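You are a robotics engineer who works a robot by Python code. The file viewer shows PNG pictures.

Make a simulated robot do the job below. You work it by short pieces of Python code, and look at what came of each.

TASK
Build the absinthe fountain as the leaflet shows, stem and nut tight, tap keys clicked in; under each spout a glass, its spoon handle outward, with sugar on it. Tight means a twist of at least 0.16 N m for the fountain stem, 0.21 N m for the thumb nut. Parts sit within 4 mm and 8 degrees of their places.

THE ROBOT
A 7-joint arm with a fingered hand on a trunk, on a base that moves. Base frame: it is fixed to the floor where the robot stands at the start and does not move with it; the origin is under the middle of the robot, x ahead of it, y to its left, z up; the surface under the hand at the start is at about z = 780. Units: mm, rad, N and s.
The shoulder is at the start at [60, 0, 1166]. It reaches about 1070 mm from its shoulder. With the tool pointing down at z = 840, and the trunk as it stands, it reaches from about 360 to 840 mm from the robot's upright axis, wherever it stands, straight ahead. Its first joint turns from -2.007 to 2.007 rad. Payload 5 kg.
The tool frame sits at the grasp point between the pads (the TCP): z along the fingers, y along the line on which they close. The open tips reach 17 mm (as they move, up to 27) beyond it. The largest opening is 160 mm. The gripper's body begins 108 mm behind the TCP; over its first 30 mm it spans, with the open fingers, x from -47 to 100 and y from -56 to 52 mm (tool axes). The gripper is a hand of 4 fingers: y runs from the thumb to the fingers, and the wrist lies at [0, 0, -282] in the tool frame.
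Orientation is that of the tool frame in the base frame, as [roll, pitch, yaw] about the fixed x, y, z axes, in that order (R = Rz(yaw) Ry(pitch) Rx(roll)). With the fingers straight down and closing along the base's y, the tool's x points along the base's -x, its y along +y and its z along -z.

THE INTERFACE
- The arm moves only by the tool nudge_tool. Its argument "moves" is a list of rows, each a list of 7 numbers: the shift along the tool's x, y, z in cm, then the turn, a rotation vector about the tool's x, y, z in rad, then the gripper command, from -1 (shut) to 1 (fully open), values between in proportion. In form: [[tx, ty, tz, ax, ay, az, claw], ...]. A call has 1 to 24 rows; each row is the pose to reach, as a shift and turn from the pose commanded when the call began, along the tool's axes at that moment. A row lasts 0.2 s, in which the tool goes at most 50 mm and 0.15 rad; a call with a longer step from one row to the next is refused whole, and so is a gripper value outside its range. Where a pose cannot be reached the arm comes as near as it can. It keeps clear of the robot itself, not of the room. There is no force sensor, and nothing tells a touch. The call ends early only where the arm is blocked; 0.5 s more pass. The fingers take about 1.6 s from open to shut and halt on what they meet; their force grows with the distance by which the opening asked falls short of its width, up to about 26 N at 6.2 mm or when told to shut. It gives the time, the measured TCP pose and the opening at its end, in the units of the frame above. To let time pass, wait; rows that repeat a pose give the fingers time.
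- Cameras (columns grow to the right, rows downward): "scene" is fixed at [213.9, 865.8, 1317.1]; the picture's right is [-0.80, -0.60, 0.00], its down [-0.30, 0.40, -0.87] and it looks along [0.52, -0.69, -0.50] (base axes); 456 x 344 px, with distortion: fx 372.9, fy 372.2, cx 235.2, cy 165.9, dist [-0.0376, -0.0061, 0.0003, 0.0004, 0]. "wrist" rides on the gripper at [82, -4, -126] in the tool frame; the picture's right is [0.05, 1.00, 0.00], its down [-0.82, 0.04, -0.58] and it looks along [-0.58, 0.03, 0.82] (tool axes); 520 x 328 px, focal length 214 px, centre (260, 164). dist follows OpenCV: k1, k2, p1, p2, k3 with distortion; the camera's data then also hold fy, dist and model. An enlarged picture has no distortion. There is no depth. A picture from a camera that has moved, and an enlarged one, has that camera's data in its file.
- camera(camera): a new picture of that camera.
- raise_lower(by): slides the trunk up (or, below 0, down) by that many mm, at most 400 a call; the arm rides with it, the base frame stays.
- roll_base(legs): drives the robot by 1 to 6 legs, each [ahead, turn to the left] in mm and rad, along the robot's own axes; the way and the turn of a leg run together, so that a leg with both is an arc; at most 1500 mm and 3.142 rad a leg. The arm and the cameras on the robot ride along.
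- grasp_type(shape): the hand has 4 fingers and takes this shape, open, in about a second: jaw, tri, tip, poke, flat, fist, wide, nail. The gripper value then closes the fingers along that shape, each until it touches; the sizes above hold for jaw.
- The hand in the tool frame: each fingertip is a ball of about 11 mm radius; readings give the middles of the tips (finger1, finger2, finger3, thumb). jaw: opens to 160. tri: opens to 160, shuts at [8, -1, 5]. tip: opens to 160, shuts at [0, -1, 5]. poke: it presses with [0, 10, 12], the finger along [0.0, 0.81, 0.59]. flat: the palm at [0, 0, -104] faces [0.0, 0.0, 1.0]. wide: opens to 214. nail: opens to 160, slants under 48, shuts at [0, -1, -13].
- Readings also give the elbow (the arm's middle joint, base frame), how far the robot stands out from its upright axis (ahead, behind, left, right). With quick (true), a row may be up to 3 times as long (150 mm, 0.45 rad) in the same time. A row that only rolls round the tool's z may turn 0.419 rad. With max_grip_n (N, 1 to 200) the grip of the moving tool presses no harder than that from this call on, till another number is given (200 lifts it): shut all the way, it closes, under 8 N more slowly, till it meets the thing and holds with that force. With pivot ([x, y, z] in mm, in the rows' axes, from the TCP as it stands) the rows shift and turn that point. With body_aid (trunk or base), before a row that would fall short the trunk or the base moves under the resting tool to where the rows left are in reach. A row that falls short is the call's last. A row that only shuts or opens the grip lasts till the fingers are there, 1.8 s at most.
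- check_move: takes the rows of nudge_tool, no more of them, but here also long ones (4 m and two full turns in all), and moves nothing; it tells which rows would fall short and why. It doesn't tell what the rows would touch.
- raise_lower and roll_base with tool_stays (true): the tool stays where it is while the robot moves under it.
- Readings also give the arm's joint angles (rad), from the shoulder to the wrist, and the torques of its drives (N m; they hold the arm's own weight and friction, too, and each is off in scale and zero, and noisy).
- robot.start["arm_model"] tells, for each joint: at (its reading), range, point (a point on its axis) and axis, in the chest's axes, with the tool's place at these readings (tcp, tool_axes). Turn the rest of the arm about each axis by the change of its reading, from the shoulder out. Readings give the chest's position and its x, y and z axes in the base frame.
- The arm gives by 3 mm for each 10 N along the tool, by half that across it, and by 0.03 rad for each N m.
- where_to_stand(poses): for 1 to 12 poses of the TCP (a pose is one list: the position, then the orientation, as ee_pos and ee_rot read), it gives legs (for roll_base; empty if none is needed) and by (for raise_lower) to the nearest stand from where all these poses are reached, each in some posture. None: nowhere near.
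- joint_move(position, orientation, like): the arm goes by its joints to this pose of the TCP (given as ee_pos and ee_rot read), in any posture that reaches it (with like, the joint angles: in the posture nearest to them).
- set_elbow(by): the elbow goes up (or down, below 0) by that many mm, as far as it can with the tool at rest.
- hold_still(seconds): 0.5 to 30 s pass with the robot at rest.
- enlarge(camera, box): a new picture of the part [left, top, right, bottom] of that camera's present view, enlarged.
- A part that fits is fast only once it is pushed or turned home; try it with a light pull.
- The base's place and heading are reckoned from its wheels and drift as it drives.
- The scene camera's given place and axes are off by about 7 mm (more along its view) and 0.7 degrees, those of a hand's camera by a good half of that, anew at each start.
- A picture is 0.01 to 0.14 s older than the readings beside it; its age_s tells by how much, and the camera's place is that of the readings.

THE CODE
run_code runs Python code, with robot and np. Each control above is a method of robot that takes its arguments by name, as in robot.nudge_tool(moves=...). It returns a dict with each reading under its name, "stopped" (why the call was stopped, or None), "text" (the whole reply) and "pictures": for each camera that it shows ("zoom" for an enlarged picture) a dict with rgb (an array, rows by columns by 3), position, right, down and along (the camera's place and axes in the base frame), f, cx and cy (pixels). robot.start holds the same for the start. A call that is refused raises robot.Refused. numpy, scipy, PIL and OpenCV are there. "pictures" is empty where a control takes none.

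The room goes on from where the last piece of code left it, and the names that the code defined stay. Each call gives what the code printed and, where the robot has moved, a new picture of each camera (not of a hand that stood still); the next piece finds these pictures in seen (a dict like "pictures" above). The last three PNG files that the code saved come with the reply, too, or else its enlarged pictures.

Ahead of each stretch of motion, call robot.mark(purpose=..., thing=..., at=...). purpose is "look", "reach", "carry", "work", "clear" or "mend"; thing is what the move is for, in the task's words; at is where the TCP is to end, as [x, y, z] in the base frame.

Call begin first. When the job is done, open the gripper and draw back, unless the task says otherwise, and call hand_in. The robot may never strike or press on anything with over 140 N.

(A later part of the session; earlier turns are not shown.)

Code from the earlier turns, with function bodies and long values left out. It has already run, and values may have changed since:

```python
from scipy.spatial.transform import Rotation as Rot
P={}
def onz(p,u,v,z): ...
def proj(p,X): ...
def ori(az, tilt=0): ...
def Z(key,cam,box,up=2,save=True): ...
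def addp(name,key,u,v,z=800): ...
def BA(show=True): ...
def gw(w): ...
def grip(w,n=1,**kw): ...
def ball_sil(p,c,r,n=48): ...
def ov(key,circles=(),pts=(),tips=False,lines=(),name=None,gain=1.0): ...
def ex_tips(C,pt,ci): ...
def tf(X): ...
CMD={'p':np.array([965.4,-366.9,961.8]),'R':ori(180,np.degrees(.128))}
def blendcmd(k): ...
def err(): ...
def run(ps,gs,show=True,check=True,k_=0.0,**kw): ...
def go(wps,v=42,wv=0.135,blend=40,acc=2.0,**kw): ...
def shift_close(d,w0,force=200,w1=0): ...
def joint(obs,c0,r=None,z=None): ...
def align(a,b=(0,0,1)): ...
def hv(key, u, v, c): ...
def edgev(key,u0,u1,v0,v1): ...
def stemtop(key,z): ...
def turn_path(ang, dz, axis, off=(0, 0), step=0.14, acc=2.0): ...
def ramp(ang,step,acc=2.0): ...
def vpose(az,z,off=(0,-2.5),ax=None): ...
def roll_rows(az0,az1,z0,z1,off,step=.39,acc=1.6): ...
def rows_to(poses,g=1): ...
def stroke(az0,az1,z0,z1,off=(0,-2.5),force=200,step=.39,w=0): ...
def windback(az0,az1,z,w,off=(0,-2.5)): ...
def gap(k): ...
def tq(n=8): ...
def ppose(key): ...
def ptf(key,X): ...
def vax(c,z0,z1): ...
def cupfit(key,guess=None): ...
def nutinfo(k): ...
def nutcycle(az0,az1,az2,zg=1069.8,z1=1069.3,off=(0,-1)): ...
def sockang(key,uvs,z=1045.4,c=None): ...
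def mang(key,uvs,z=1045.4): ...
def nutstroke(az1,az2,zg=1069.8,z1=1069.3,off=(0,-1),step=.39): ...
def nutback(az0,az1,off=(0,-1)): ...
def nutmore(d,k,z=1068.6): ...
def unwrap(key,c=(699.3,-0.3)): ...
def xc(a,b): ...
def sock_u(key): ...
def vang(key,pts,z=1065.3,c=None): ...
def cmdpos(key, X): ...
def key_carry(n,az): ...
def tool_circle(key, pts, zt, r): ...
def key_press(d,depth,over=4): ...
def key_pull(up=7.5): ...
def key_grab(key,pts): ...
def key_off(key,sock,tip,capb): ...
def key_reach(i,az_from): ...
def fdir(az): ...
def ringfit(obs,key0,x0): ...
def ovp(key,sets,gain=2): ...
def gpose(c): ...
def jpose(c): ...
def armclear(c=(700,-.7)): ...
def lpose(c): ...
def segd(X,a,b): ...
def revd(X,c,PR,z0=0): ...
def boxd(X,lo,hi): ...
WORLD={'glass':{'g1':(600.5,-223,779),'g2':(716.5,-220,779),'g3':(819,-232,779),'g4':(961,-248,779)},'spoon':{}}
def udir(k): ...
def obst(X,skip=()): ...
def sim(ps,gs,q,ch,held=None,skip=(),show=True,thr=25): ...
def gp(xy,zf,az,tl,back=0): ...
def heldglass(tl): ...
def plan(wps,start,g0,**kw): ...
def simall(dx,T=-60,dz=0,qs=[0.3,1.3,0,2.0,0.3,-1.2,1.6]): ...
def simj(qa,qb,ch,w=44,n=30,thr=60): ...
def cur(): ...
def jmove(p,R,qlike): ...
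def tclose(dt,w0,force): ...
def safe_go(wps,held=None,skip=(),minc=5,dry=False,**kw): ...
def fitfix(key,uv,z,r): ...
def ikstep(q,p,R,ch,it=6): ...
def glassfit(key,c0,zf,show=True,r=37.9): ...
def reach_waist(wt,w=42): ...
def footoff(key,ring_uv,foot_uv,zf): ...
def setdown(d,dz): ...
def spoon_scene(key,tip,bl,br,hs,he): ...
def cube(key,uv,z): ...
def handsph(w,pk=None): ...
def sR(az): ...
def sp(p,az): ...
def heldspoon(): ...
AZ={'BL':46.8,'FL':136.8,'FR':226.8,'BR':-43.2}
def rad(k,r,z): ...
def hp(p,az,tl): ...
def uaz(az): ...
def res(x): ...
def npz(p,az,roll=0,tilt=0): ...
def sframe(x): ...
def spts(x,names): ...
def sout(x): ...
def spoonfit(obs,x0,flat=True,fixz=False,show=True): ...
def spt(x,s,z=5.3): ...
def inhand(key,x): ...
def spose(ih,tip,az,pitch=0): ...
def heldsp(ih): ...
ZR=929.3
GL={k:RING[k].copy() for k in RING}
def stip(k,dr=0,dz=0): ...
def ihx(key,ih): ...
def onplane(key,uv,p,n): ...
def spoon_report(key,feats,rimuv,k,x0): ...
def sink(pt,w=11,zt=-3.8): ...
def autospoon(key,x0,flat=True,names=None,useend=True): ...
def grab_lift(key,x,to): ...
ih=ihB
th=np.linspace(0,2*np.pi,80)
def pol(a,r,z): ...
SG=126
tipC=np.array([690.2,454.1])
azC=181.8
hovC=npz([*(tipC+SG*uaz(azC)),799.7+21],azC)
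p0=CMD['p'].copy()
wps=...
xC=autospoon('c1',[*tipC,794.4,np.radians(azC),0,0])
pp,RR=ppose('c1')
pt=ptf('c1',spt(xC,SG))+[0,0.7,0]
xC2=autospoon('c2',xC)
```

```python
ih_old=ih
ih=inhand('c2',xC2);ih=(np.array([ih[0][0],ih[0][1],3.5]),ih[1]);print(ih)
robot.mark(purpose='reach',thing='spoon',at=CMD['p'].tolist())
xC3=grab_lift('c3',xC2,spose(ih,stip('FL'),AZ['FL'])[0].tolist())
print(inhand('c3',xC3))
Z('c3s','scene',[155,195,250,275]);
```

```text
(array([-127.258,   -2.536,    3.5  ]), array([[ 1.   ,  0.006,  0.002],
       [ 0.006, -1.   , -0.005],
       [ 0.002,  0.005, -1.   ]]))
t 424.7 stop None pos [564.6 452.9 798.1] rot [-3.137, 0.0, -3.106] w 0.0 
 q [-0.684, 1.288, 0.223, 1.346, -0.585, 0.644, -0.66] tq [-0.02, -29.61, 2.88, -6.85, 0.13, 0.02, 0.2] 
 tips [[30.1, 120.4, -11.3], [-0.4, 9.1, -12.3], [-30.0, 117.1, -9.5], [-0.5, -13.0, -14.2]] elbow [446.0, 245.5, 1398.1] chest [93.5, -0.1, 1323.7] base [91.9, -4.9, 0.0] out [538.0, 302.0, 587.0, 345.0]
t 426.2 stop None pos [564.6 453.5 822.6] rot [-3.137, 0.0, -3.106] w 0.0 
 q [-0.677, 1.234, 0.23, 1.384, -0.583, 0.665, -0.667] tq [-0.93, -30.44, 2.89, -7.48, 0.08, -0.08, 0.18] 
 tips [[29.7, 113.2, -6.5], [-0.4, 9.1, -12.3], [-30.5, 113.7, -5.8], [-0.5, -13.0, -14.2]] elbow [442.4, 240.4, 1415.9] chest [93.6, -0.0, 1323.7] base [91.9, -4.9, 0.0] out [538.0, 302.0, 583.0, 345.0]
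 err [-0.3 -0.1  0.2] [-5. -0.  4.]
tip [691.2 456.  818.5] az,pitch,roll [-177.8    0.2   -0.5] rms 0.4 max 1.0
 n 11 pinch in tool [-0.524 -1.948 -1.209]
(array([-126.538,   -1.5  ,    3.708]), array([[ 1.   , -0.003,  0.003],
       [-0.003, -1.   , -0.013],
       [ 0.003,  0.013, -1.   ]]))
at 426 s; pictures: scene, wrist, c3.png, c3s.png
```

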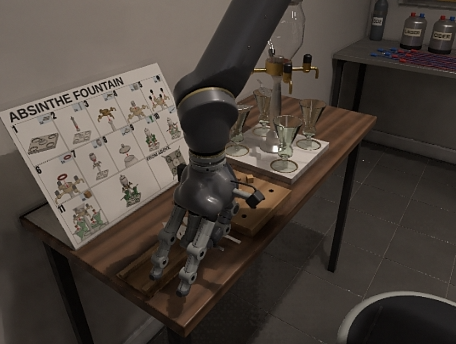

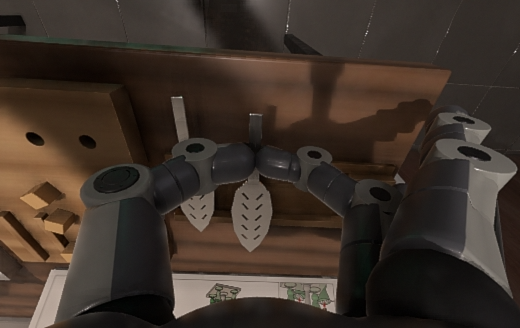

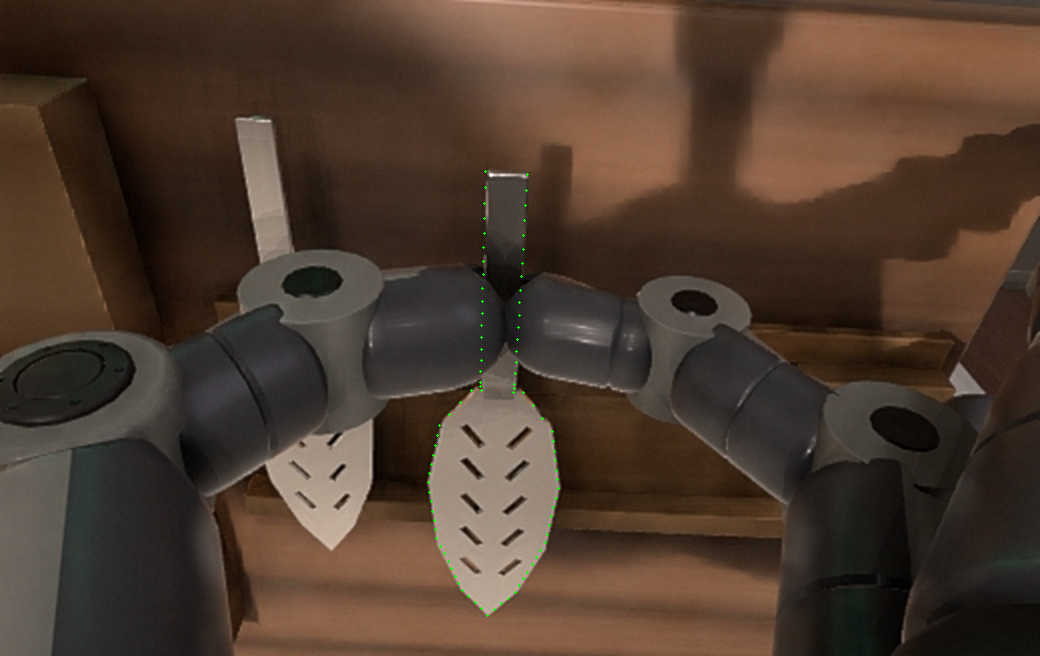

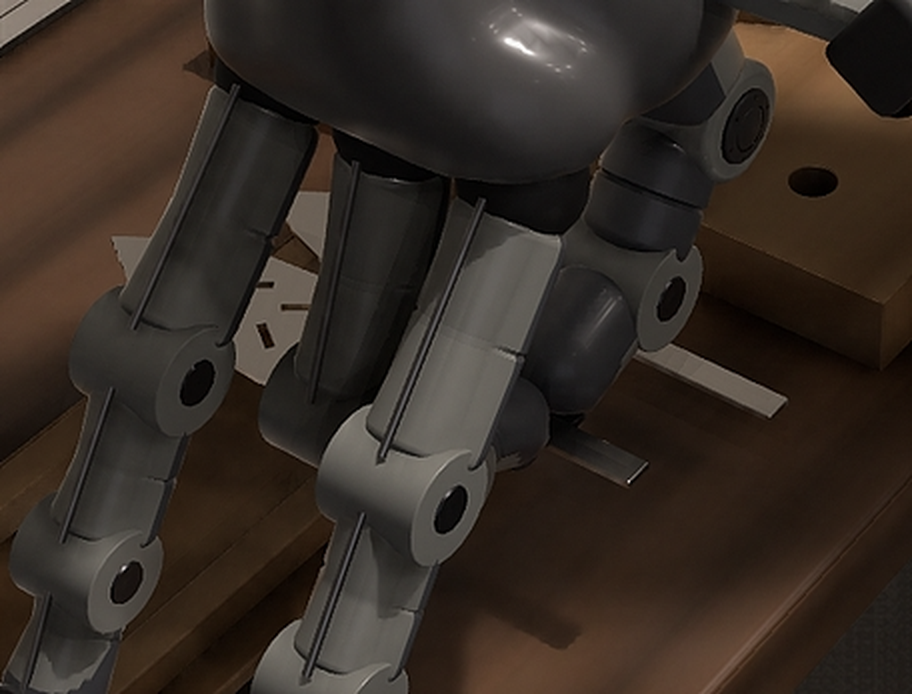

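```python
ih=inhand('c3',xC3)
ih=(ih[0],Rot.from_rotvec((Rot.from_matrix(ih[1])).as_rotvec()).as_matrix())
k='FR'
hov=spose(ih,stip(k,0,20),AZ[k]);print(hov[0],AZ[k])
wpsC=[([545,400,890],ori(182)),([515,190,968],ori(182)),([505,20,968],ori(192)),([535,-115,966],ori(220)),hov]
safe_go(wpsC,heldsp(ih),('rack',),dry=True)
```

```text
[ 569.568 -136.499  954.967] 226.8
rows 18 ikerr 0.0 limit margin [1.25 0.9  2.12 0.19 1.91 2.21 0.9 ] min|j6| 0.27 maxdq 0.22 
  qend [ 0.71  0.75  0.44  2.14 -0.95  0.49 -2.1 ] elbow [ 384. -175. 1584.] 
  near {'FR/held': (19, 17)}
every row is in reach
fingertips at the last pose, as now bent (base frame): [[466.0, -80.0, 959.0], [563.0, -130.0, 967.0], [507.0, -37.0, 959.0], [579.0, -145.0, 969.0]]
at 426 s; pictures: scene, wrist
```

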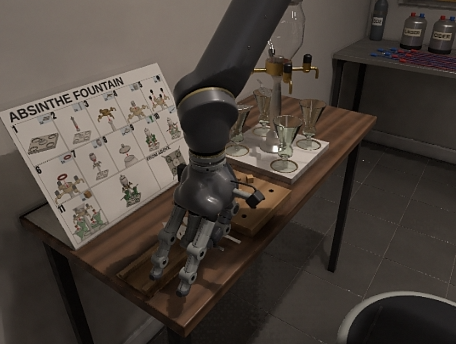

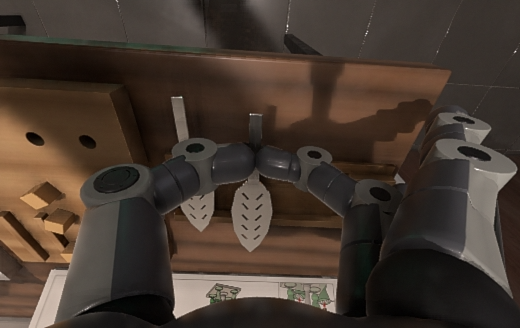

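```python
robot.mark(purpose='carry',thing='spoon',at=hov[0].tolist())
safe_go(wpsC,heldsp(ih),('rack',),v=38,acc=3)
Z('c4','wrist',[190,80,330,275]);xw=ihx('c4',ih)
def rimc(k,z=ZR,r=38): return np.c_[GL[k][0]+r*np.cos(th),GL[k][1]+r*np.sin(th),np.full(80,z)]
ovp('c4',[sout(xw),rimc(k)],1.4)
def sbox(X,w=50):
    uv=proj('rk',X);p=P['rk'];s=p['f']/372.9
    u_=(uv[0]-p['cx'])/s+235.2;v_=(uv[1]-p['cy'])/s+165.9
    return [int(u_-w/2),int(v_-w*.375),int(u_+w/2),int(v_+w*.375)]
Z('c4s','scene',sbox([*GL[k],ZR+8],56));ovp('c4s',[sout(xw),rimc(k)],1.4)
```

```text
rows 21 ikerr 0.0 limit margin [1.25 0.9  2.12 0.19 1.91 2.21 0.9 ] min|j6| 0.27 maxdq 0.21 
  qend [ 0.71  0.75  0.44  2.14 -0.95  0.49 -2.11] elbow [ 384. -175. 1584.] 
  near {'FR/held': (19, 20)}
t 430.9 stop None pos [ 568.5 -137.   955.5] rot [-3.127, -0.008, -2.332] w 0.0 
 q [0.707, 0.744, 0.442, 2.143, -0.955, 0.487, -2.093] tq [-0.29, -20.75, 3.84, -5.14, 0.08, 0.19, 0.1] 
 tips [[29.7, 113.2, -6.5], [-0.4, 9.1, -12.3], [-30.5, 113.7, -5.8], [-0.5, -13.0, -14.2]] elbow [383.5, -176.6, 1584.6] chest [93.5, -0.3, 1323.7] base [91.9, -4.9, 0.0] out [546.0, 302.0, 345.0, 345.0]
 err [-1.1 -0.5  0.5] [-5.  2. -4.]
at 431 s; pictures: scene, wrist, c4.png, c4s.png
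```

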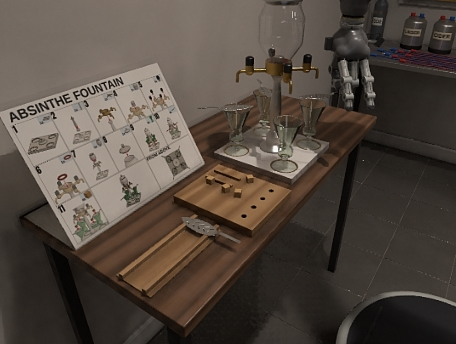

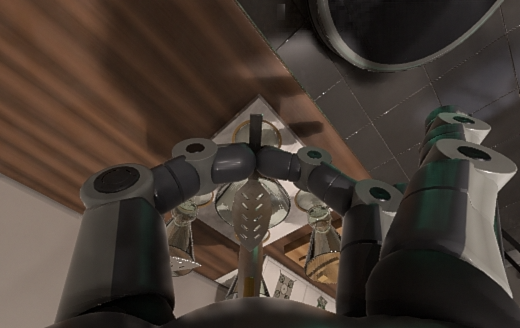

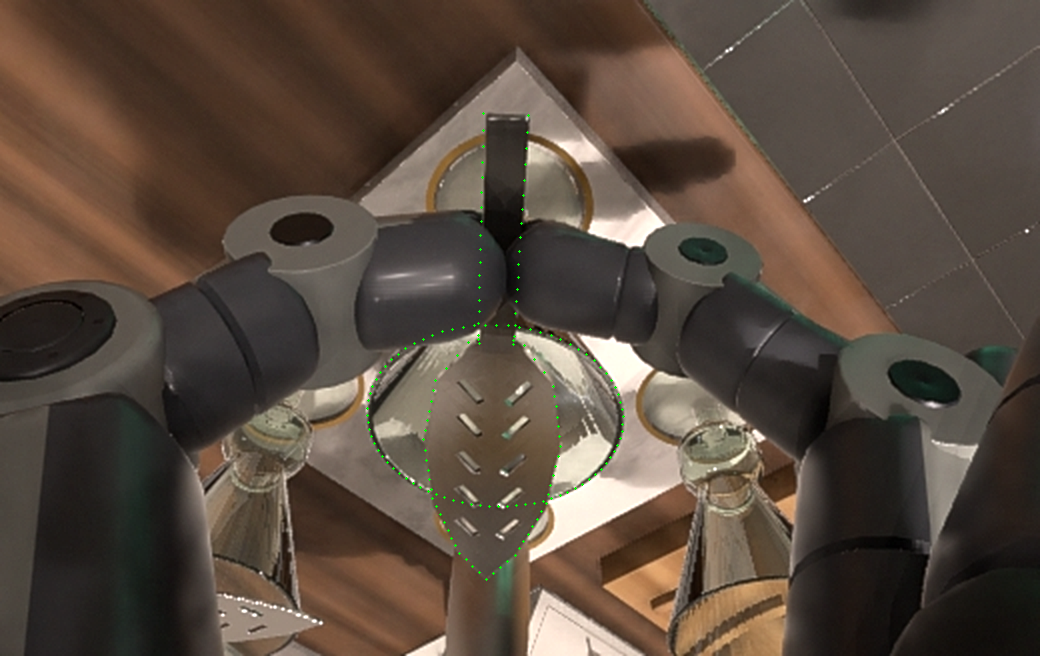

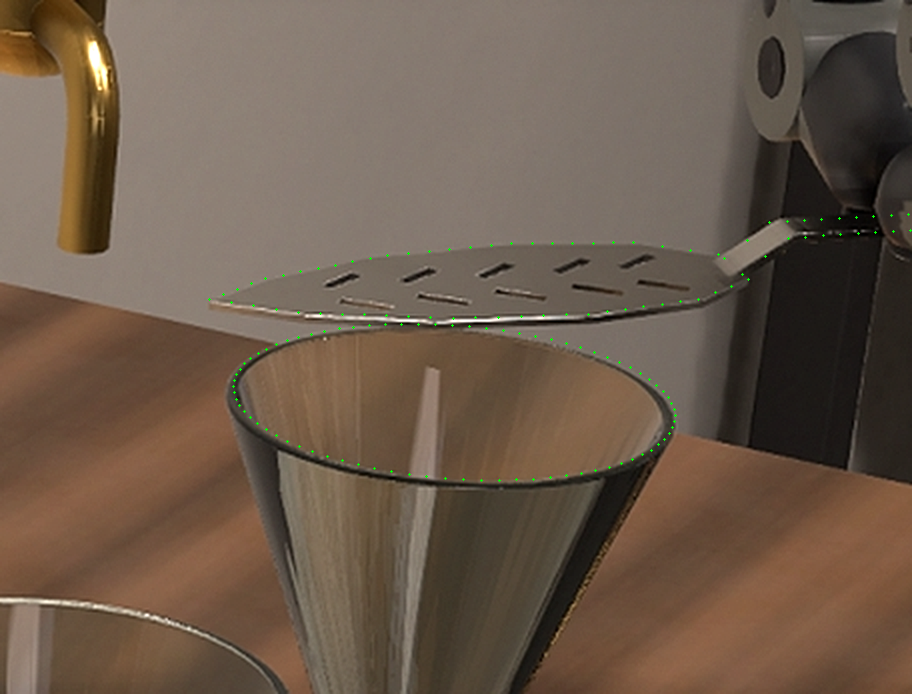

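```python
u=np.r_[uaz(AZ[k]),0];n=np.array([-u[1],u[0],0])
c=fitfix('c4',[(368,415),(623,418),(425,492),(560,495),(410,345),(585,348)],ZR,38);print(c,GL[k],xw[:3],np.degrees(xw[3:]))
d=spt(xw,47.75,0)-c[:3];print('wrist radial',d@u,'lateral',d@n,'dz',d[2])
cs=fitfix('c4s',[(228,388),(675,418),(500,488),(400,477),(300,449),(330,338),(600,362),(620,470)],ZR,38);print(cs)
tp=onplane('c4s',(209,301),xw[:3],n);print('scene tip',tp,(tp+47.75*u-cs[:3])@u,tp[2]-ZR)
tb=onplane('c4s',(722,267),xw[:3],n);print('scene base',tb,(tb-47.75*u-cs[:3])@u,tb[2]-ZR)
```

```text
[624.473 -80.723 929.3    38.   ] [624.9 -80.4] [657.007 -46.95  950.221] [-133.369   -0.176    0.248]
wrist radial 0.8597643020962581 lateral 0.4564477989320069 dz 21.068039293764514
[623.72 -77.53 929.3   38.  ]
scene tip [657.063 -46.891 950.002] 2.5905535154763566 20.70172382311307
scene base [ 593.02  -115.09   950.464] 0.645999105449655 21.163534501147296
at 431 s; pictures: none, as the robot has not moved
```

```python
def setdown(key,k,dr,dl,dz,sw=56):
    u=np.r_[uaz(AZ[k]),0];n=np.array([-u[1],u[0],0])
    p0=CMD['p'].copy();R=CMD['R'];dxy=dr*u+dl*n
    robot.mark(purpose='carry',thing='spoon',at=(p0+dxy+[0,0,-dz]).tolist())
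    run([(p0+dxy*min(1,2*f)+np.array([0,0,-dz*f]),R) for f in (.2,.5,.78,.93,1)],[-1]*5)
    Z(key,'wrist',[195,100,320,270]);xw=ihx(key,ih);ovp(key,[sout(xw),rimc(k)],1.4)
    Z(key+'s','scene',sbox([*GL[k],ZR+2],sw));ovp(key+'s',[sout(xw),rimc(k)],1.4);print(xw);return xw
xw=setdown('c5',k,-1.0,-0.4,20.9)
```

```text
t 432.1 stop None pos [ 569.5 -135.3  935.1] rot [-3.124, -0.005, -2.333] w 0.0 
 q [0.665, 0.787, 0.396, 2.131, -0.983, 0.438, -2.037] tq [-0.95, -19.53, 3.43, -3.7, -0.07, 0.04, 0.07] 
 tips [[29.7, 113.2, -6.5], [-0.4, 9.1, -12.3], [-30.5, 113.7, -5.8], [-0.5, -13.0, -14.2]] elbow [400.9, -172.8, 1572.7] chest [93.4, -0.4, 1323.8] base [91.9, -4.9, 0.0] out [546.0, 302.0, 345.0, 345.0]
 err [-0.5  0.2  1. ] [-4. -2. -5.]
[658.684 -46.255 930.814  -2.331  -0.001   0.004]
at 432 s; pictures: scene, wrist, c5.png, c5s.png
```

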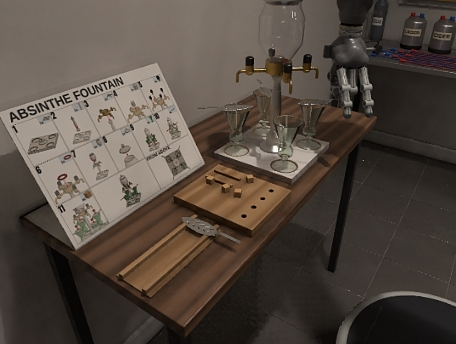

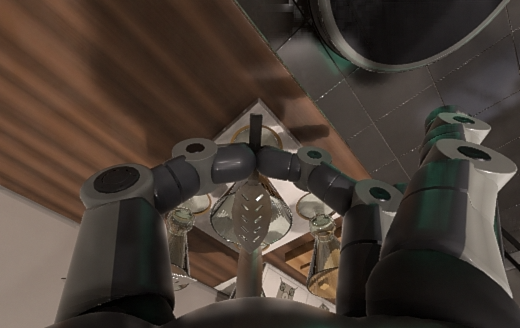

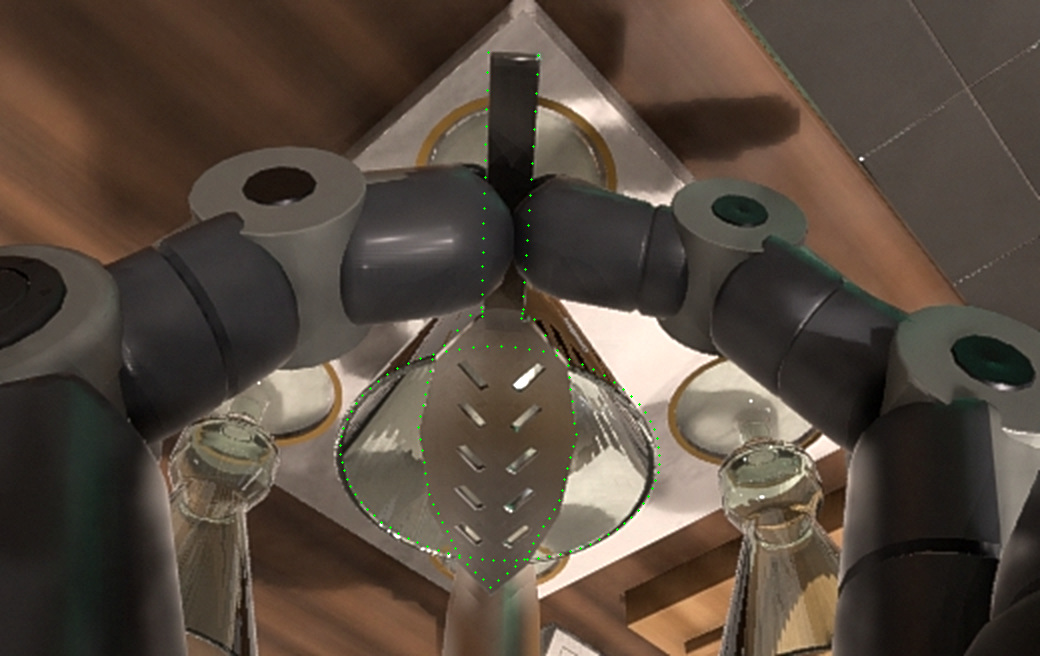

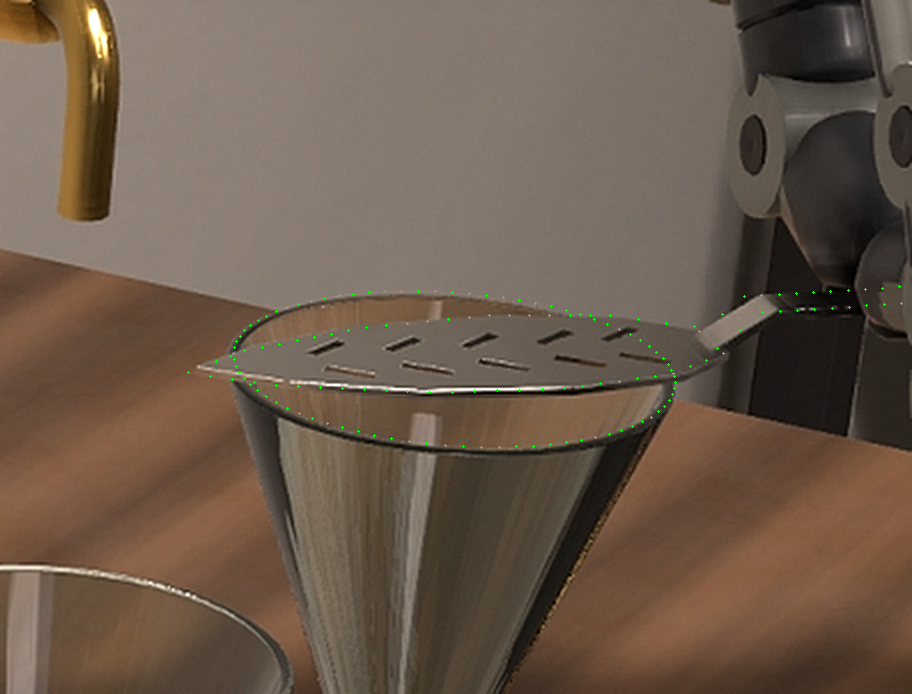

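```python
c=fitfix('c5',[(334,460),(656,460),(400,538),(590,548),(400,367),(610,381)],ZR,38);print(c)
d=spt(xw,47.75,0)-c[:3];print('wrist radial',d@u,'lateral',d@n,'dz',d[2])
cs=fitfix('c5s',[(228,355),(675,385),(500,454),(400,444),(300,417),(330,304),(480,298),(620,437)],ZR,38);print(cs)
tp=onplane('c5s',(195,367),cs[:3],n);print('scene tip',tp,(tp+47.75*u-cs[:3])@u,tp[2]-ZR)
tb=onplane('c5s',(705,340),cs[:3],n);print('scene base',tb,(tb-47.75*u-cs[:3])@u,tb[2]-ZR)
print(proj('c5',[spt(xw,0,0)]))
Z('c5z','wrist',[225,205,275,260]);ovp('c5z',[sout(xw)],1.6)
```

```text
[625.878 -80.694 929.3    38.   ]
wrist radial 0.18677857053902494 lateral 0.06483275511889598 dz 1.5703178381158978
[623.91  -78.184 929.3    38.   ]
scene tip [656.354 -43.635 933.204] 0.3548019219474134 3.9035083025064523
scene base [ 592.21  -111.941  932.143] -1.4431426463930503 2.84279363257383
[[490.738 587.268]]
at 432 s; pictures: c5z.png
```

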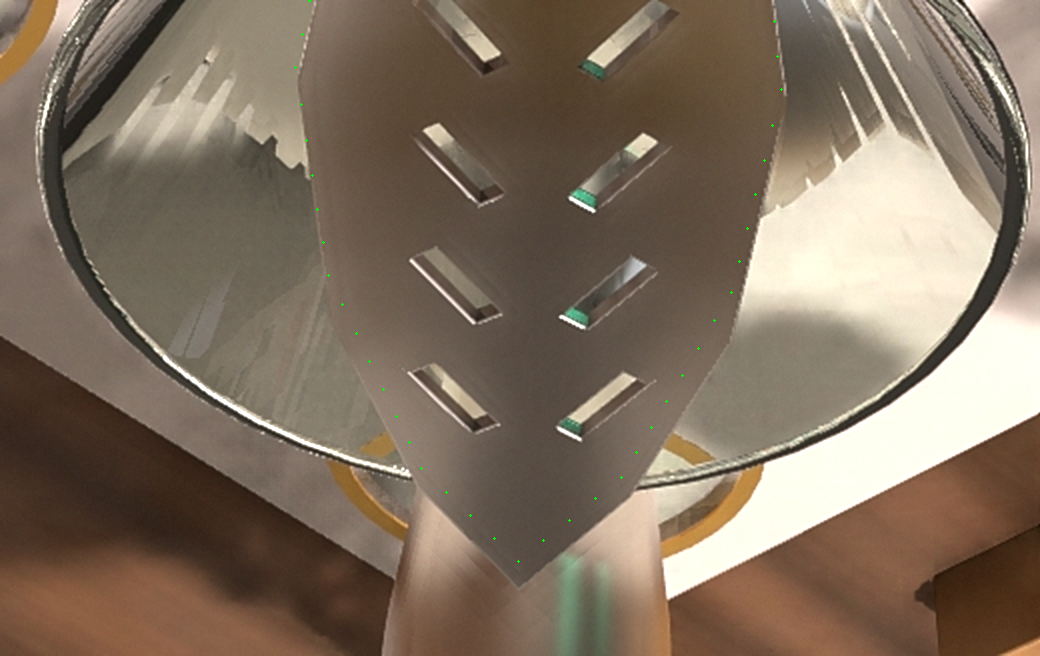

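```python
robot.mark(purpose='clear',thing='spoon',at=CMD['p'].tolist())
grip(14,n=2)
Z('c6','wrist',[195,100,320,270]);Z('c6s','scene',sbox([*GL[k],ZR+2],56))
x8=autospoon('c6',ihx('c6',ih),flat=True)
ovp('c6',[sout(x8),rimc(k)],1.4)
```

```text
t 433.5 stop None pos [ 571.3 -137.   934.1] rot [-3.124, -0.005, -2.333] w 14.2 
 q [0.663, 0.787, 0.394, 2.129, -0.984, 0.438, -2.035] tq [-0.5, -21.35, 3.2, -4.09, -0.01, 0.06, 0.14] 
 tips [[29.7, 124.1, -13.9], [0.1, 18.5, -12.6], [-29.9, 125.4, -14.8], [-0.2, -20.5, -14.1]] elbow [400.0, -175.9, 1571.5] chest [93.6, -0.4, 1323.7] base [91.9, -4.9, 0.0] out [549.0, 302.0, 345.0, 345.0]
tip [658.8 -47.1 932.8] az,pitch,roll [-134.1   -0.1    0.2] rms 1.3 max 3.6
 n 11 pinch in tool [ 0.081 -1.326 -3.94 ]
at 434 s; pictures: scene, wrist, c6s.png, c6.png
```

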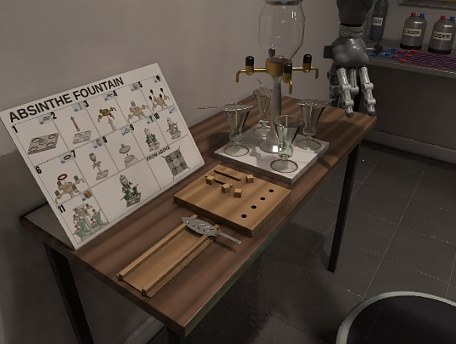

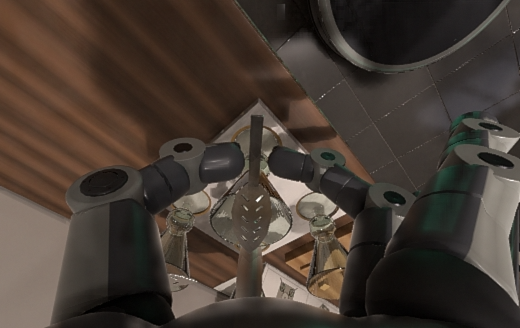

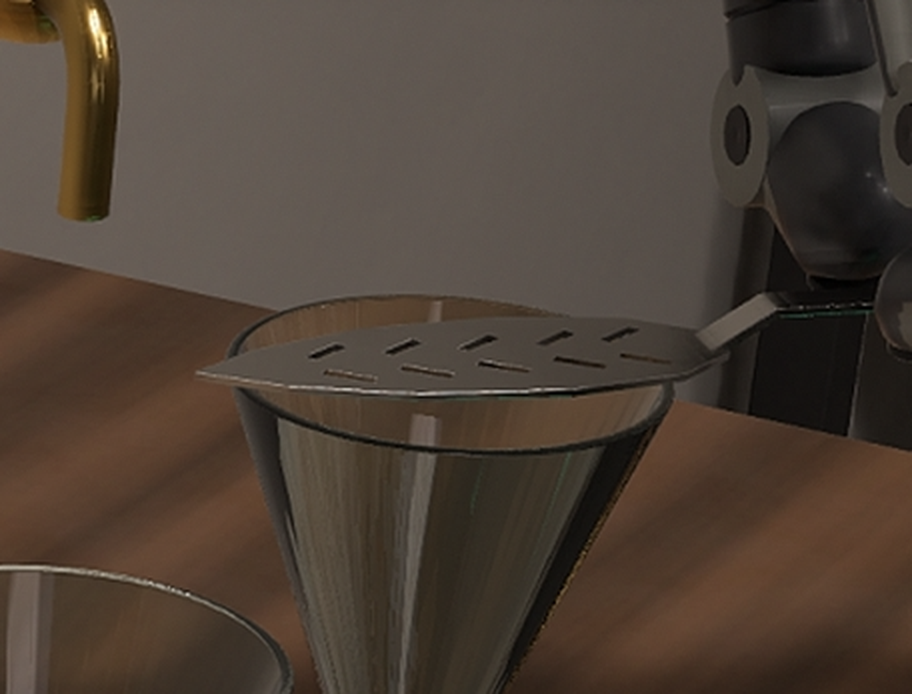

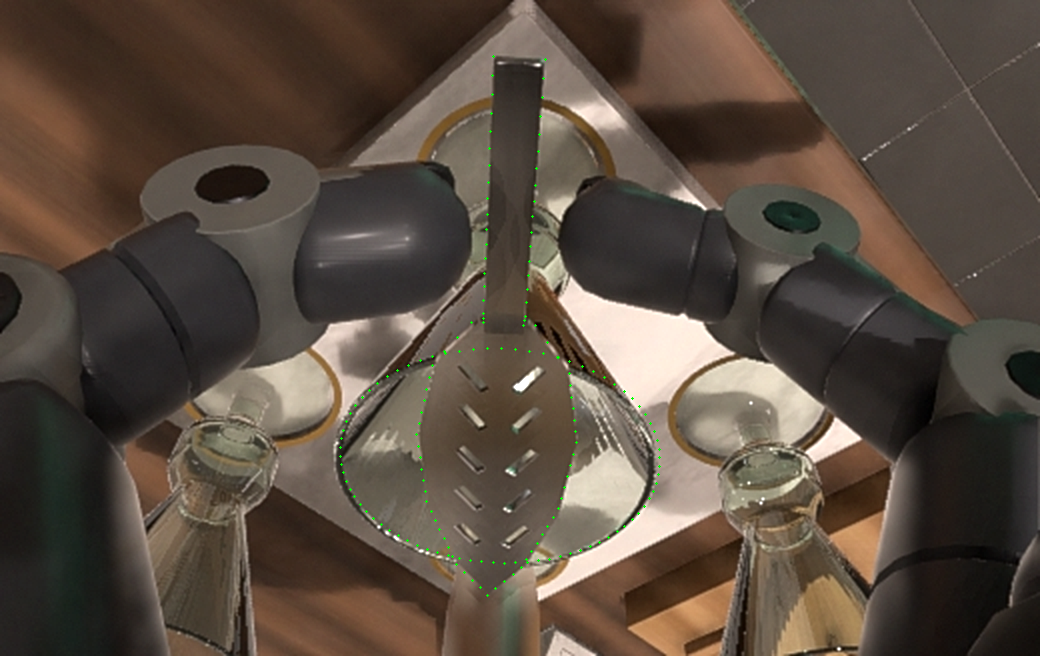

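```python
WORLD['spoon']['FR']=(stip('FR'),np.r_[stip('FR')[:2]+154*uaz(AZ['FR']),935.9])
zc=xC3[2]
print('tray top edge',onz('c3',40,105,801.3),onz('c3',118,330,801.3),'bottom',onz('c3',88,79,779),onz('c3',160,345,779))
print('D end',onz('c3',255,118,800.5),'D tip',onz('c3',332,549,794.4))
print('scene: tray edge',onz('rk',335,0,801.3),onz('rk',912,270,801.3))
print('bar',onz('rk',588,192,792.8),onz('rk',619,207,792.8))
Z('rk2','scene',[175,195,255,255]);print(onz('rk2',0,0,800))
```

```text
tray top edge [539.872 350.231 801.3  ] [598.42  352.234 801.3  ] bottom [540.586 348.709 779.   ] [620.078 349.043 779.   ]
D end [538.766 395.18  800.5  ] D tip [694.148 399.823 794.4  ]
scene: tray edge [703.367 359.471 801.3  ] [537.615 358.391 801.3  ]
bar [616.705 371.399 792.8  ] [607.845 371.364 792.8  ]
[757.985 351.423 800.   ]
at 434 s; pictures: rk2.png
```

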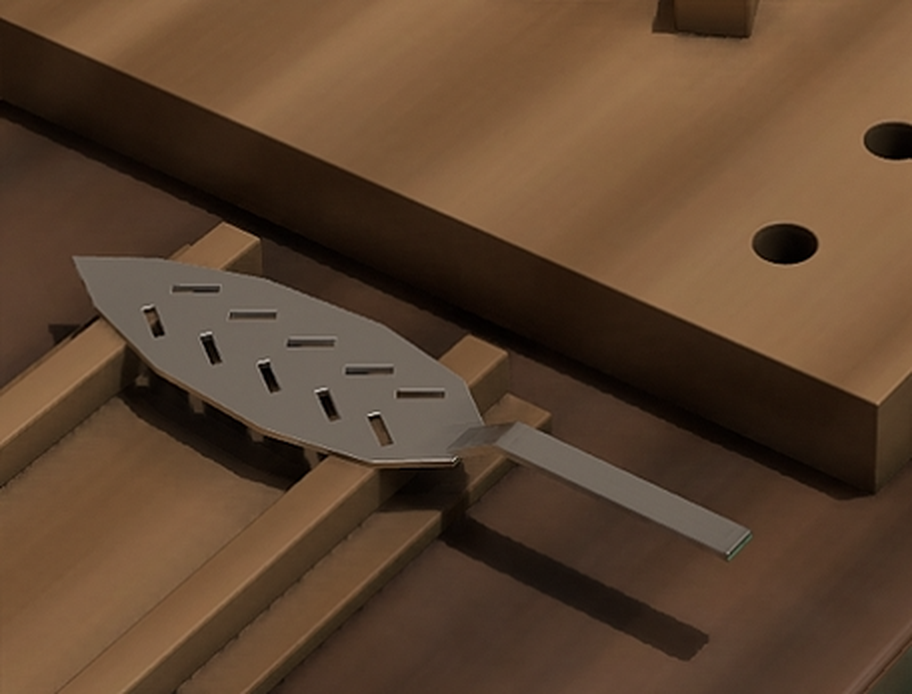

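```python
print('edge',onz('rk2',0,20,801.3),onz('rk2',877,404,801.3))
tipD=onz('rk2',74,256,794.4)[:2];eD=onz('rk2',738,541,800.5)[:2];azD=np.degrees(np.arctan2(*(eD-tipD)[::-1]))%360;print(tipD,azD)
SG=128
hovD=npz([*(tipD+SG*uaz(azD)),799.7+21],azD,roll=-2)
print('knuckle',hovD[0]+hovD[1]@[0,-42,-16.4]-[0,0,21],'parked',hovD[0]+hovD[1]@[-30,115,-6]-[0,0,21])
p0=CMD['p'].copy()
wps=[([540,-110,978],ori(220),13),([505,20,975],ori(192),9),([515,190,965],ori(182),9),(np.r_[hovD[0][:2]+[-8,-15],885],hovD[1],9),(*hovD,9)]
assert (hovD[1]@[0,-1,0])[2]>0
robot.mark(purpose='clear',thing='spoon',at=(p0+[0,0,24]).tolist())
run([(p0+[0,0,z],CMD['R']) for z in (2,10,24)],[gw(17)]*3,show=False)
robot.mark(purpose='reach',thing='spoon',at=hovD[0].tolist())
safe_go(wps,None,('rack',))
Z('d1','wrist',[190,65,330,255]);xD=autospoon('d1',[*tipD,794.4,np.radians(azD),0,0]);ovp('d1',[sout(xD)],1.5)
```

```text
edge [751.51  357.947 801.3  ] [538.119 350.711 801.3  ]
[691.723 399.936] 181.90775055069838
knuckle [565.093 356.654 813.471] parked [589.866 514.107 797.598]
rows 18 ikerr 0.0 limit margin [1.24 0.89 2.11 0.18 1.93 2.26 0.93] min|j6| 0.3 maxdq 0.21 
  qend [-0.62  1.19  0.22  1.52 -0.63  0.59 -0.62] elbow [ 452.  225. 1430.] 
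  near {'tray/hand': (0, 17), 'spFR/hand': (7, 0), 'table/hand': (17, 17)}
t 438.7 stop None pos [564.3 397.2 814.4] rot [-3.107, -0.004, -3.111] w 9.7 
 q [-0.616, 1.199, 0.222, 1.508, -0.637, 0.599, -0.621] tq [-0.25, -28.87, 2.32, -5.92, 0.1, 0.01, 0.18] 
 tips [[30.4, 121.9, -12.1], [-0.5, 16.5, -11.7], [-29.7, 122.3, -12.2], [0.0, -17.9, -14.8]] elbow [453.1, 222.0, 1429.6] chest [93.5, -0.0, 1323.7] base [91.9, -4.9, 0.0] out [539.0, 302.0, 536.0, 345.0]
 err [ 0.6 -0.8 -2.2] [ 0.  4. -3.]
tip [692.4 400.5 795.8] az,pitch,roll [181.6   0.    0. ] rms 0.6 max 1.5
 n 11 pinch in tool [ 0.246 -0.84  14.195]
at 439 s; pictures: scene, wrist, d1.png
```

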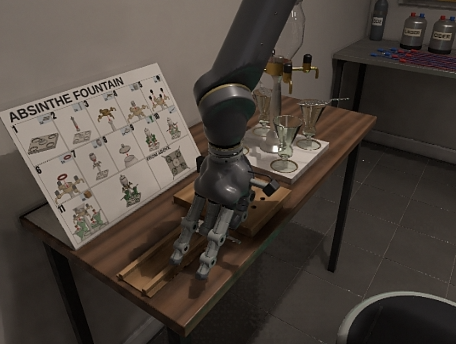

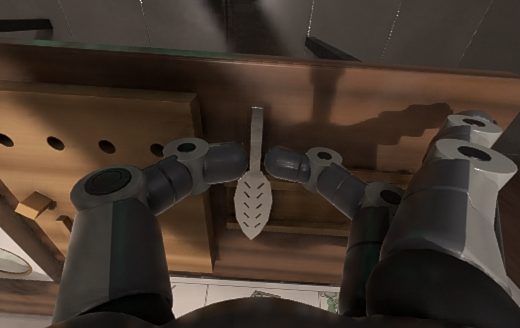

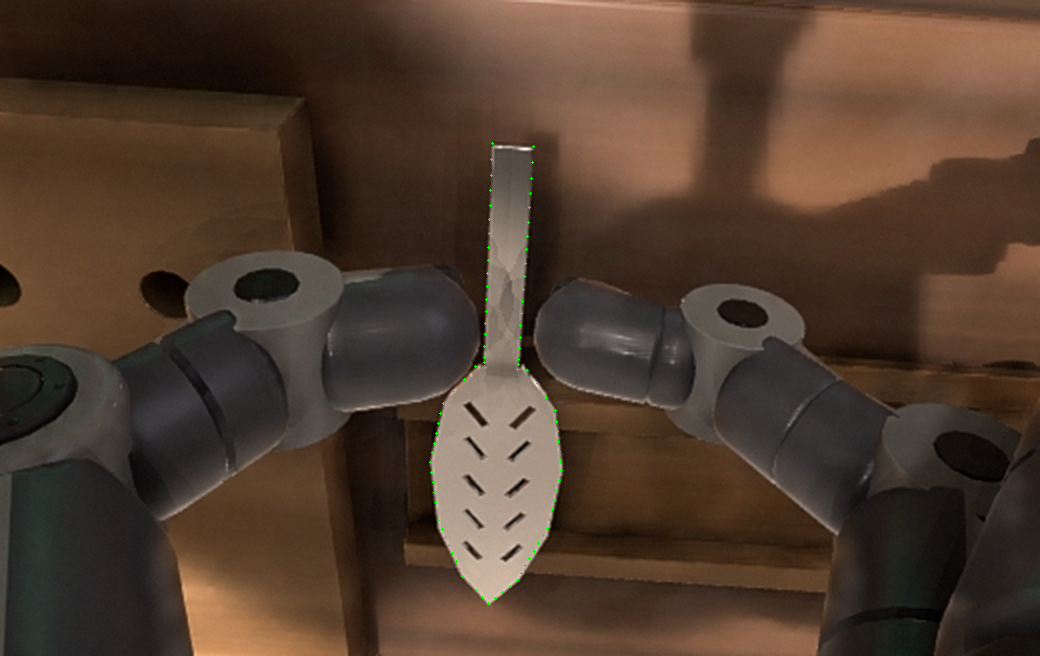

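```python
pt=ptf('d1',spt(xD,SG))+[0,0.3,0]
robot.mark(purpose='reach',thing='spoon',at=(CMD['p']+CMD['R']@(pt-[0,-1.6,-3.0])).tolist())
sink(pt,w=9,zt=-3.0)
Z('d2','wrist',[190,60,330,265]);xD2=autospoon('d2',xD);ovp('d2',[sout(xD2)],1.5)
```

```text
t 439.9 stop None pos [562.9 396.7 798.3] rot [-3.109, -0.002, -3.11] w 9.7 
 q [-0.623, 1.236, 0.215, 1.487, -0.637, 0.581, -0.613] tq [-0.37, -28.7, 2.39, -6.93, 0.04, 0.0, 0.22] 
 tips [[30.4, 121.9, -12.1], [-0.5, 16.5, -11.7], [-29.7, 122.3, -12.2], [0.0, -17.9, -14.8]] elbow [457.6, 226.3, 1413.1] chest [93.5, -0.0, 1323.7] base [91.9, -4.9, 0.0] out [537.0, 302.0, 537.0, 345.0]
 err [-0.6 -1.8 -1.1] [ 2.  2. -2.]
tip [692.7 401.1 794.8] az,pitch,roll [181.7   0.    0. ] rms 0.6 max 1.6
 n 11 pinch in tool [-1.475 -1.746 -1.796]
at 440 s; pictures: scene, wrist, d2.png
```

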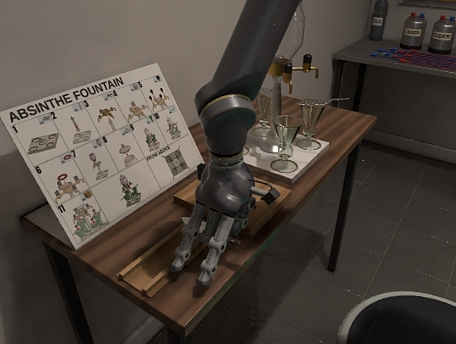

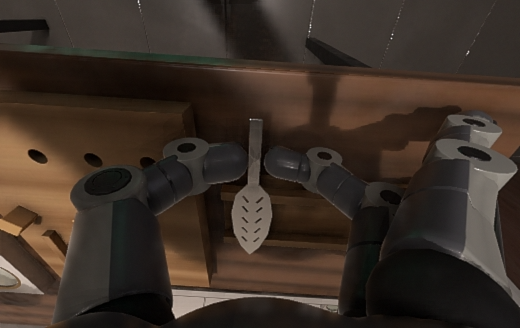

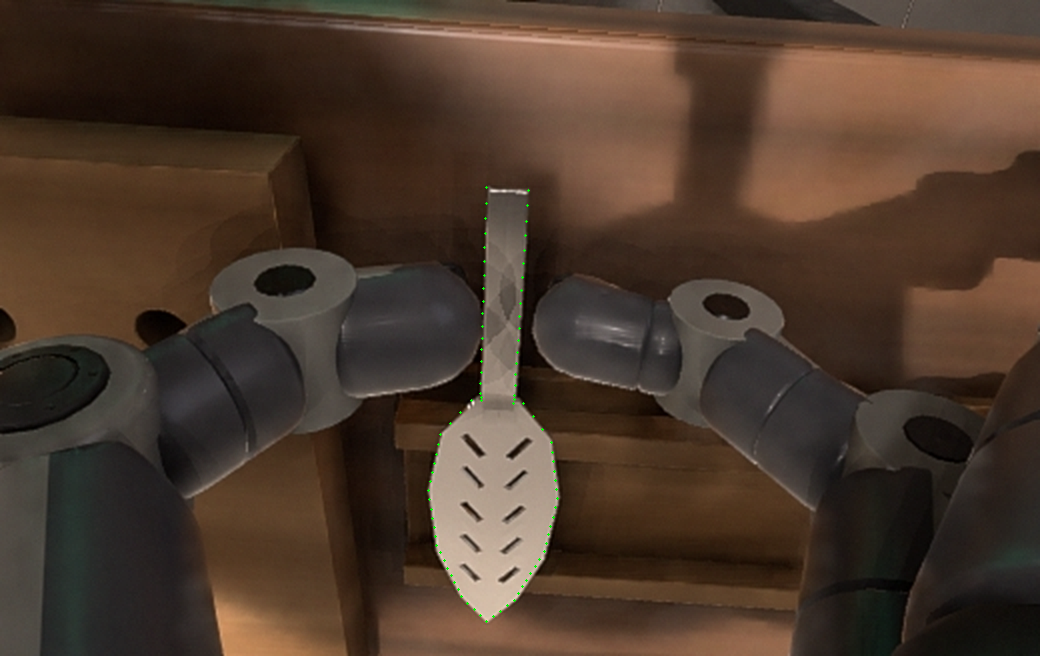

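```python
ih=inhand('d2',xD2);ih=(np.array([ih[0][0],ih[0][1],3.7]),ih[1])
p1=CMD['p']+[0,0,-1.1];R=CMD['R']
robot.mark(purpose='reach',thing='spoon',at=p1.tolist())
run([(p1,R),(p1,R)],[gw(9),-1],max_grip_n=15)
robot.mark(purpose='carry',thing='spoon',at=spose(ih,stip('FL'),AZ['FL'])[0].tolist())
run([(p1+[0,0,z],R) for z in(2,7,14,21,25)],[-1]*5)
Z('d3','wrist',[190,60,330,265]);xD3=autospoon('d3',ihx('d3',ih),flat=False);ovp('d3',[sout(xD3)],1.5)
print(inhand('d3',xD3))
```

```text
t 441.0 stop None pos [563.6 399.9 798.8] rot [-3.109, -0.002, -3.11] w 0.0 
 q [-0.625, 1.237, 0.215, 1.485, -0.637, 0.579, -0.611] tq [-0.48, -29.26, 2.55, -6.38, -0.02, -0.04, 0.13] 
 tips [[29.8, 120.1, -10.3], [0.1, 9.3, -12.0], [-30.4, 120.8, -11.7], [0.3, -12.6, -14.2]] elbow [456.4, 228.0, 1412.8] chest [93.5, -0.1, 1323.7] base [91.9, -4.9, 0.0] out [537.0, 302.0, 536.0, 345.0]
 err [0.1 1.4 0.5] [ 2.  2. -2.]
t 442.5 stop None pos [564.1 398.7 822.8] rot [-3.108, -0.001, -3.111] w 0.0 
 q [-0.616, 1.18, 0.223, 1.525, -0.635, 0.602, -0.62] tq [0.49, -27.72, 2.64, -7.39, 0.09, 0.0, 0.03] 
 tips [[29.3, 116.8, -7.6], [0.1, 9.3, -12.0], [-30.3, 114.0, -6.4], [0.0, -11.7, -14.4]] elbow [451.6, 223.6, 1435.2] chest [93.6, -0.0, 1323.7] base [91.9, -4.9, 0.0] out [537.0, 302.0, 529.0, 345.0]
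 err [ 0.6  0.2 -0.5] [ 1.  1. -3.]
tip [690.9 401.2 818.8] az,pitch,roll [-178.1   -0.2   -1.9] rms 0.5 max 1.1
 n 11 pinch in tool [-0.801 -1.75  -1.315]
(array([-128.784,   -1.233,    4.341]), array([[ 1.   , -0.001, -0.003],
       [-0.001, -0.998, -0.068],
       [-0.003,  0.068, -0.998]]))
at 442 s; pictures: scene, wrist, d3.png
```

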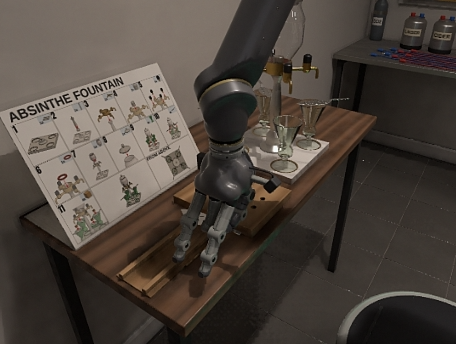

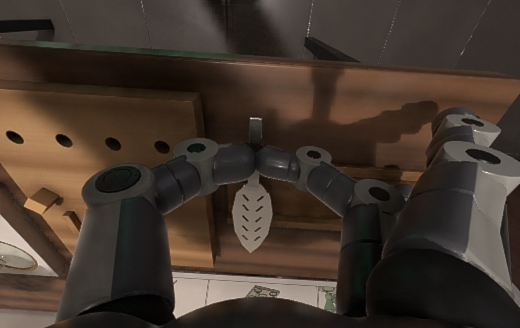

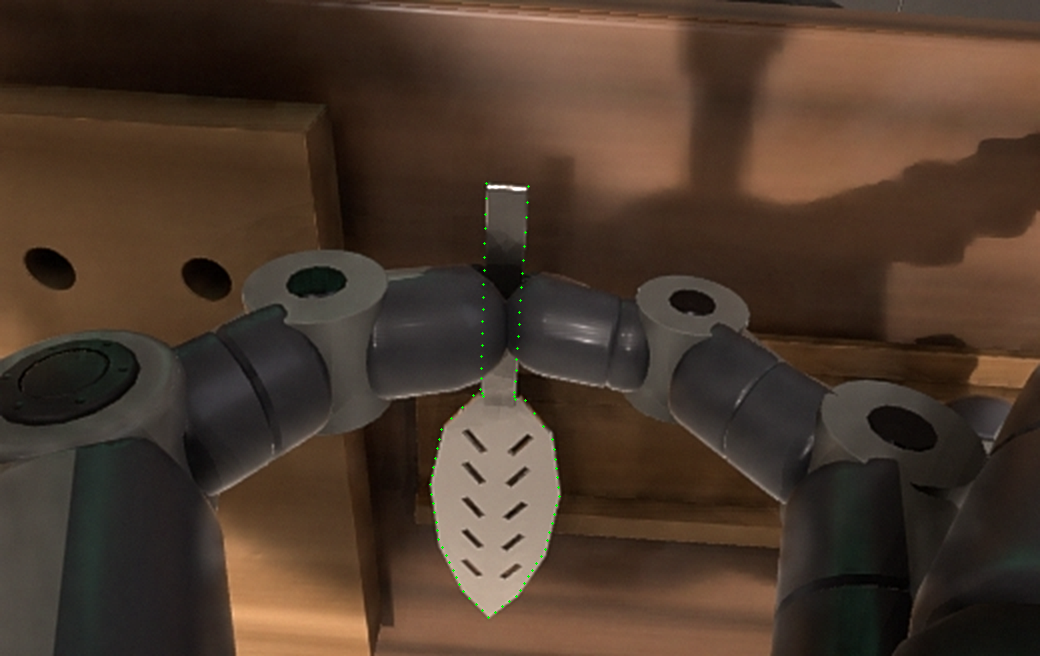

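```python
ihf=inhand('d3',xD3)
ih=(ihf[0],(Rot.from_matrix(ihf[1])*Rot.from_euler('x',1.2,degrees=True)).as_matrix());print(ih[1])
k='FL'
hov=spose(ih,stip(k,0,20),AZ[k]);print(hov[0])
wpsD=[([552,345,905],ori(172)),([538,200,966],ori(148)),hov]
robot.mark(purpose='carry',thing='spoon',at=hov[0].tolist())
safe_go(wpsD,heldsp(ih),('rack',),v=38,acc=3,dry=True)
```

```text
[[ 1.    -0.001 -0.003]
 [-0.001 -0.999 -0.047]
 [-0.003  0.047 -0.999]]
[562.1   131.928 954.801]
rows 12 ikerr 0.0 limit margin [1.34 0.99 2.34 0.42 2.23 2.27 2.39] min|j6| 0.41 maxdq 0.1 
  qend [-0.22  0.7   0.12  2.12 -0.39  0.44 -0.35] elbow [ 424.   66. 1595.] 
  near {'tray/hand': (8, 0), 'tray/held': (17, 1), 'FL/held': (19, 11)}
every row is in reach
fingertips at the last pose, as now bent (base frame): [[621.0, 238.0, 957.0], [569.0, 139.0, 966.0], [662.0, 194.0, 956.0], [554.0, 124.0, 969.0]]
at 442 s; pictures: scene, wrist
```

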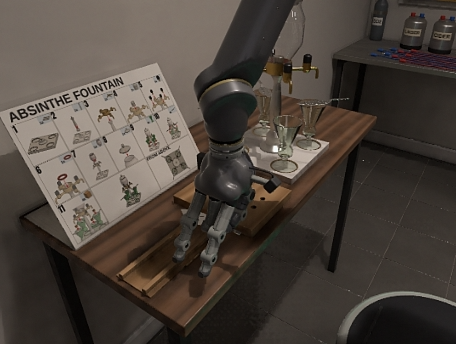

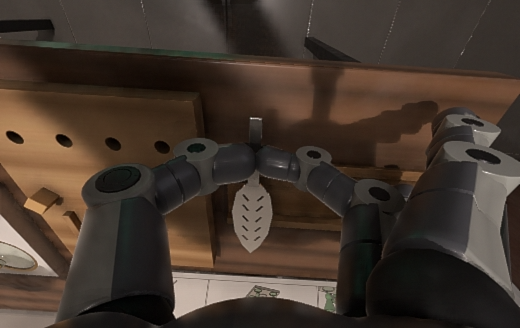

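```python
safe_go(wpsD,heldsp(ih),('rack',),v=38,acc=3)
Z('d4','wrist',[190,80,330,275]);xw=ihx('d4',ih)
ovp('d4',[sout(xw),rimc(k)],1.4)
Z('d4s','scene',sbox([*GL[k],ZR+8],64));ovp('d4s',[sout(xw),rimc(k)],1.4)
```

```text
rows 12 ikerr 0.0 limit margin [1.34 0.99 2.34 0.42 2.23 2.27 2.39] min|j6| 0.41 maxdq 0.1 
  qend [-0.22  0.7   0.12  2.12 -0.39  0.44 -0.35] elbow [ 424.   66. 1595.] 
  near {'tray/hand': (8, 0), 'tray/held': (17, 1), 'FL/held': (19, 11)}
t 445.4 stop None pos [562.9 131.5 952.8] rot [-3.095, 0.006, 2.39] w 0.0 
 q [-0.225, 0.7, 0.115, 2.121, -0.389, 0.435, -0.349] tq [-1.14, -21.04, 0.1, -5.92, -0.16, 0.04, 0.18] 
 tips [[29.4, 114.0, -5.8], [0.1, 9.3, -12.0], [-30.3, 114.0, -6.4], [0.0, -11.7, -14.4]] elbow [424.6, 64.7, 1596.0] chest [93.9, -0.2, 1323.7] base [91.9, -4.9, 0.0] out [588.0, 302.0, 345.0, 345.0]
 err [ 0.8 -0.4 -2. ] [-2. -2.  3.]
at 445 s; pictures: scene, wrist, d4.png, d4s.png
```

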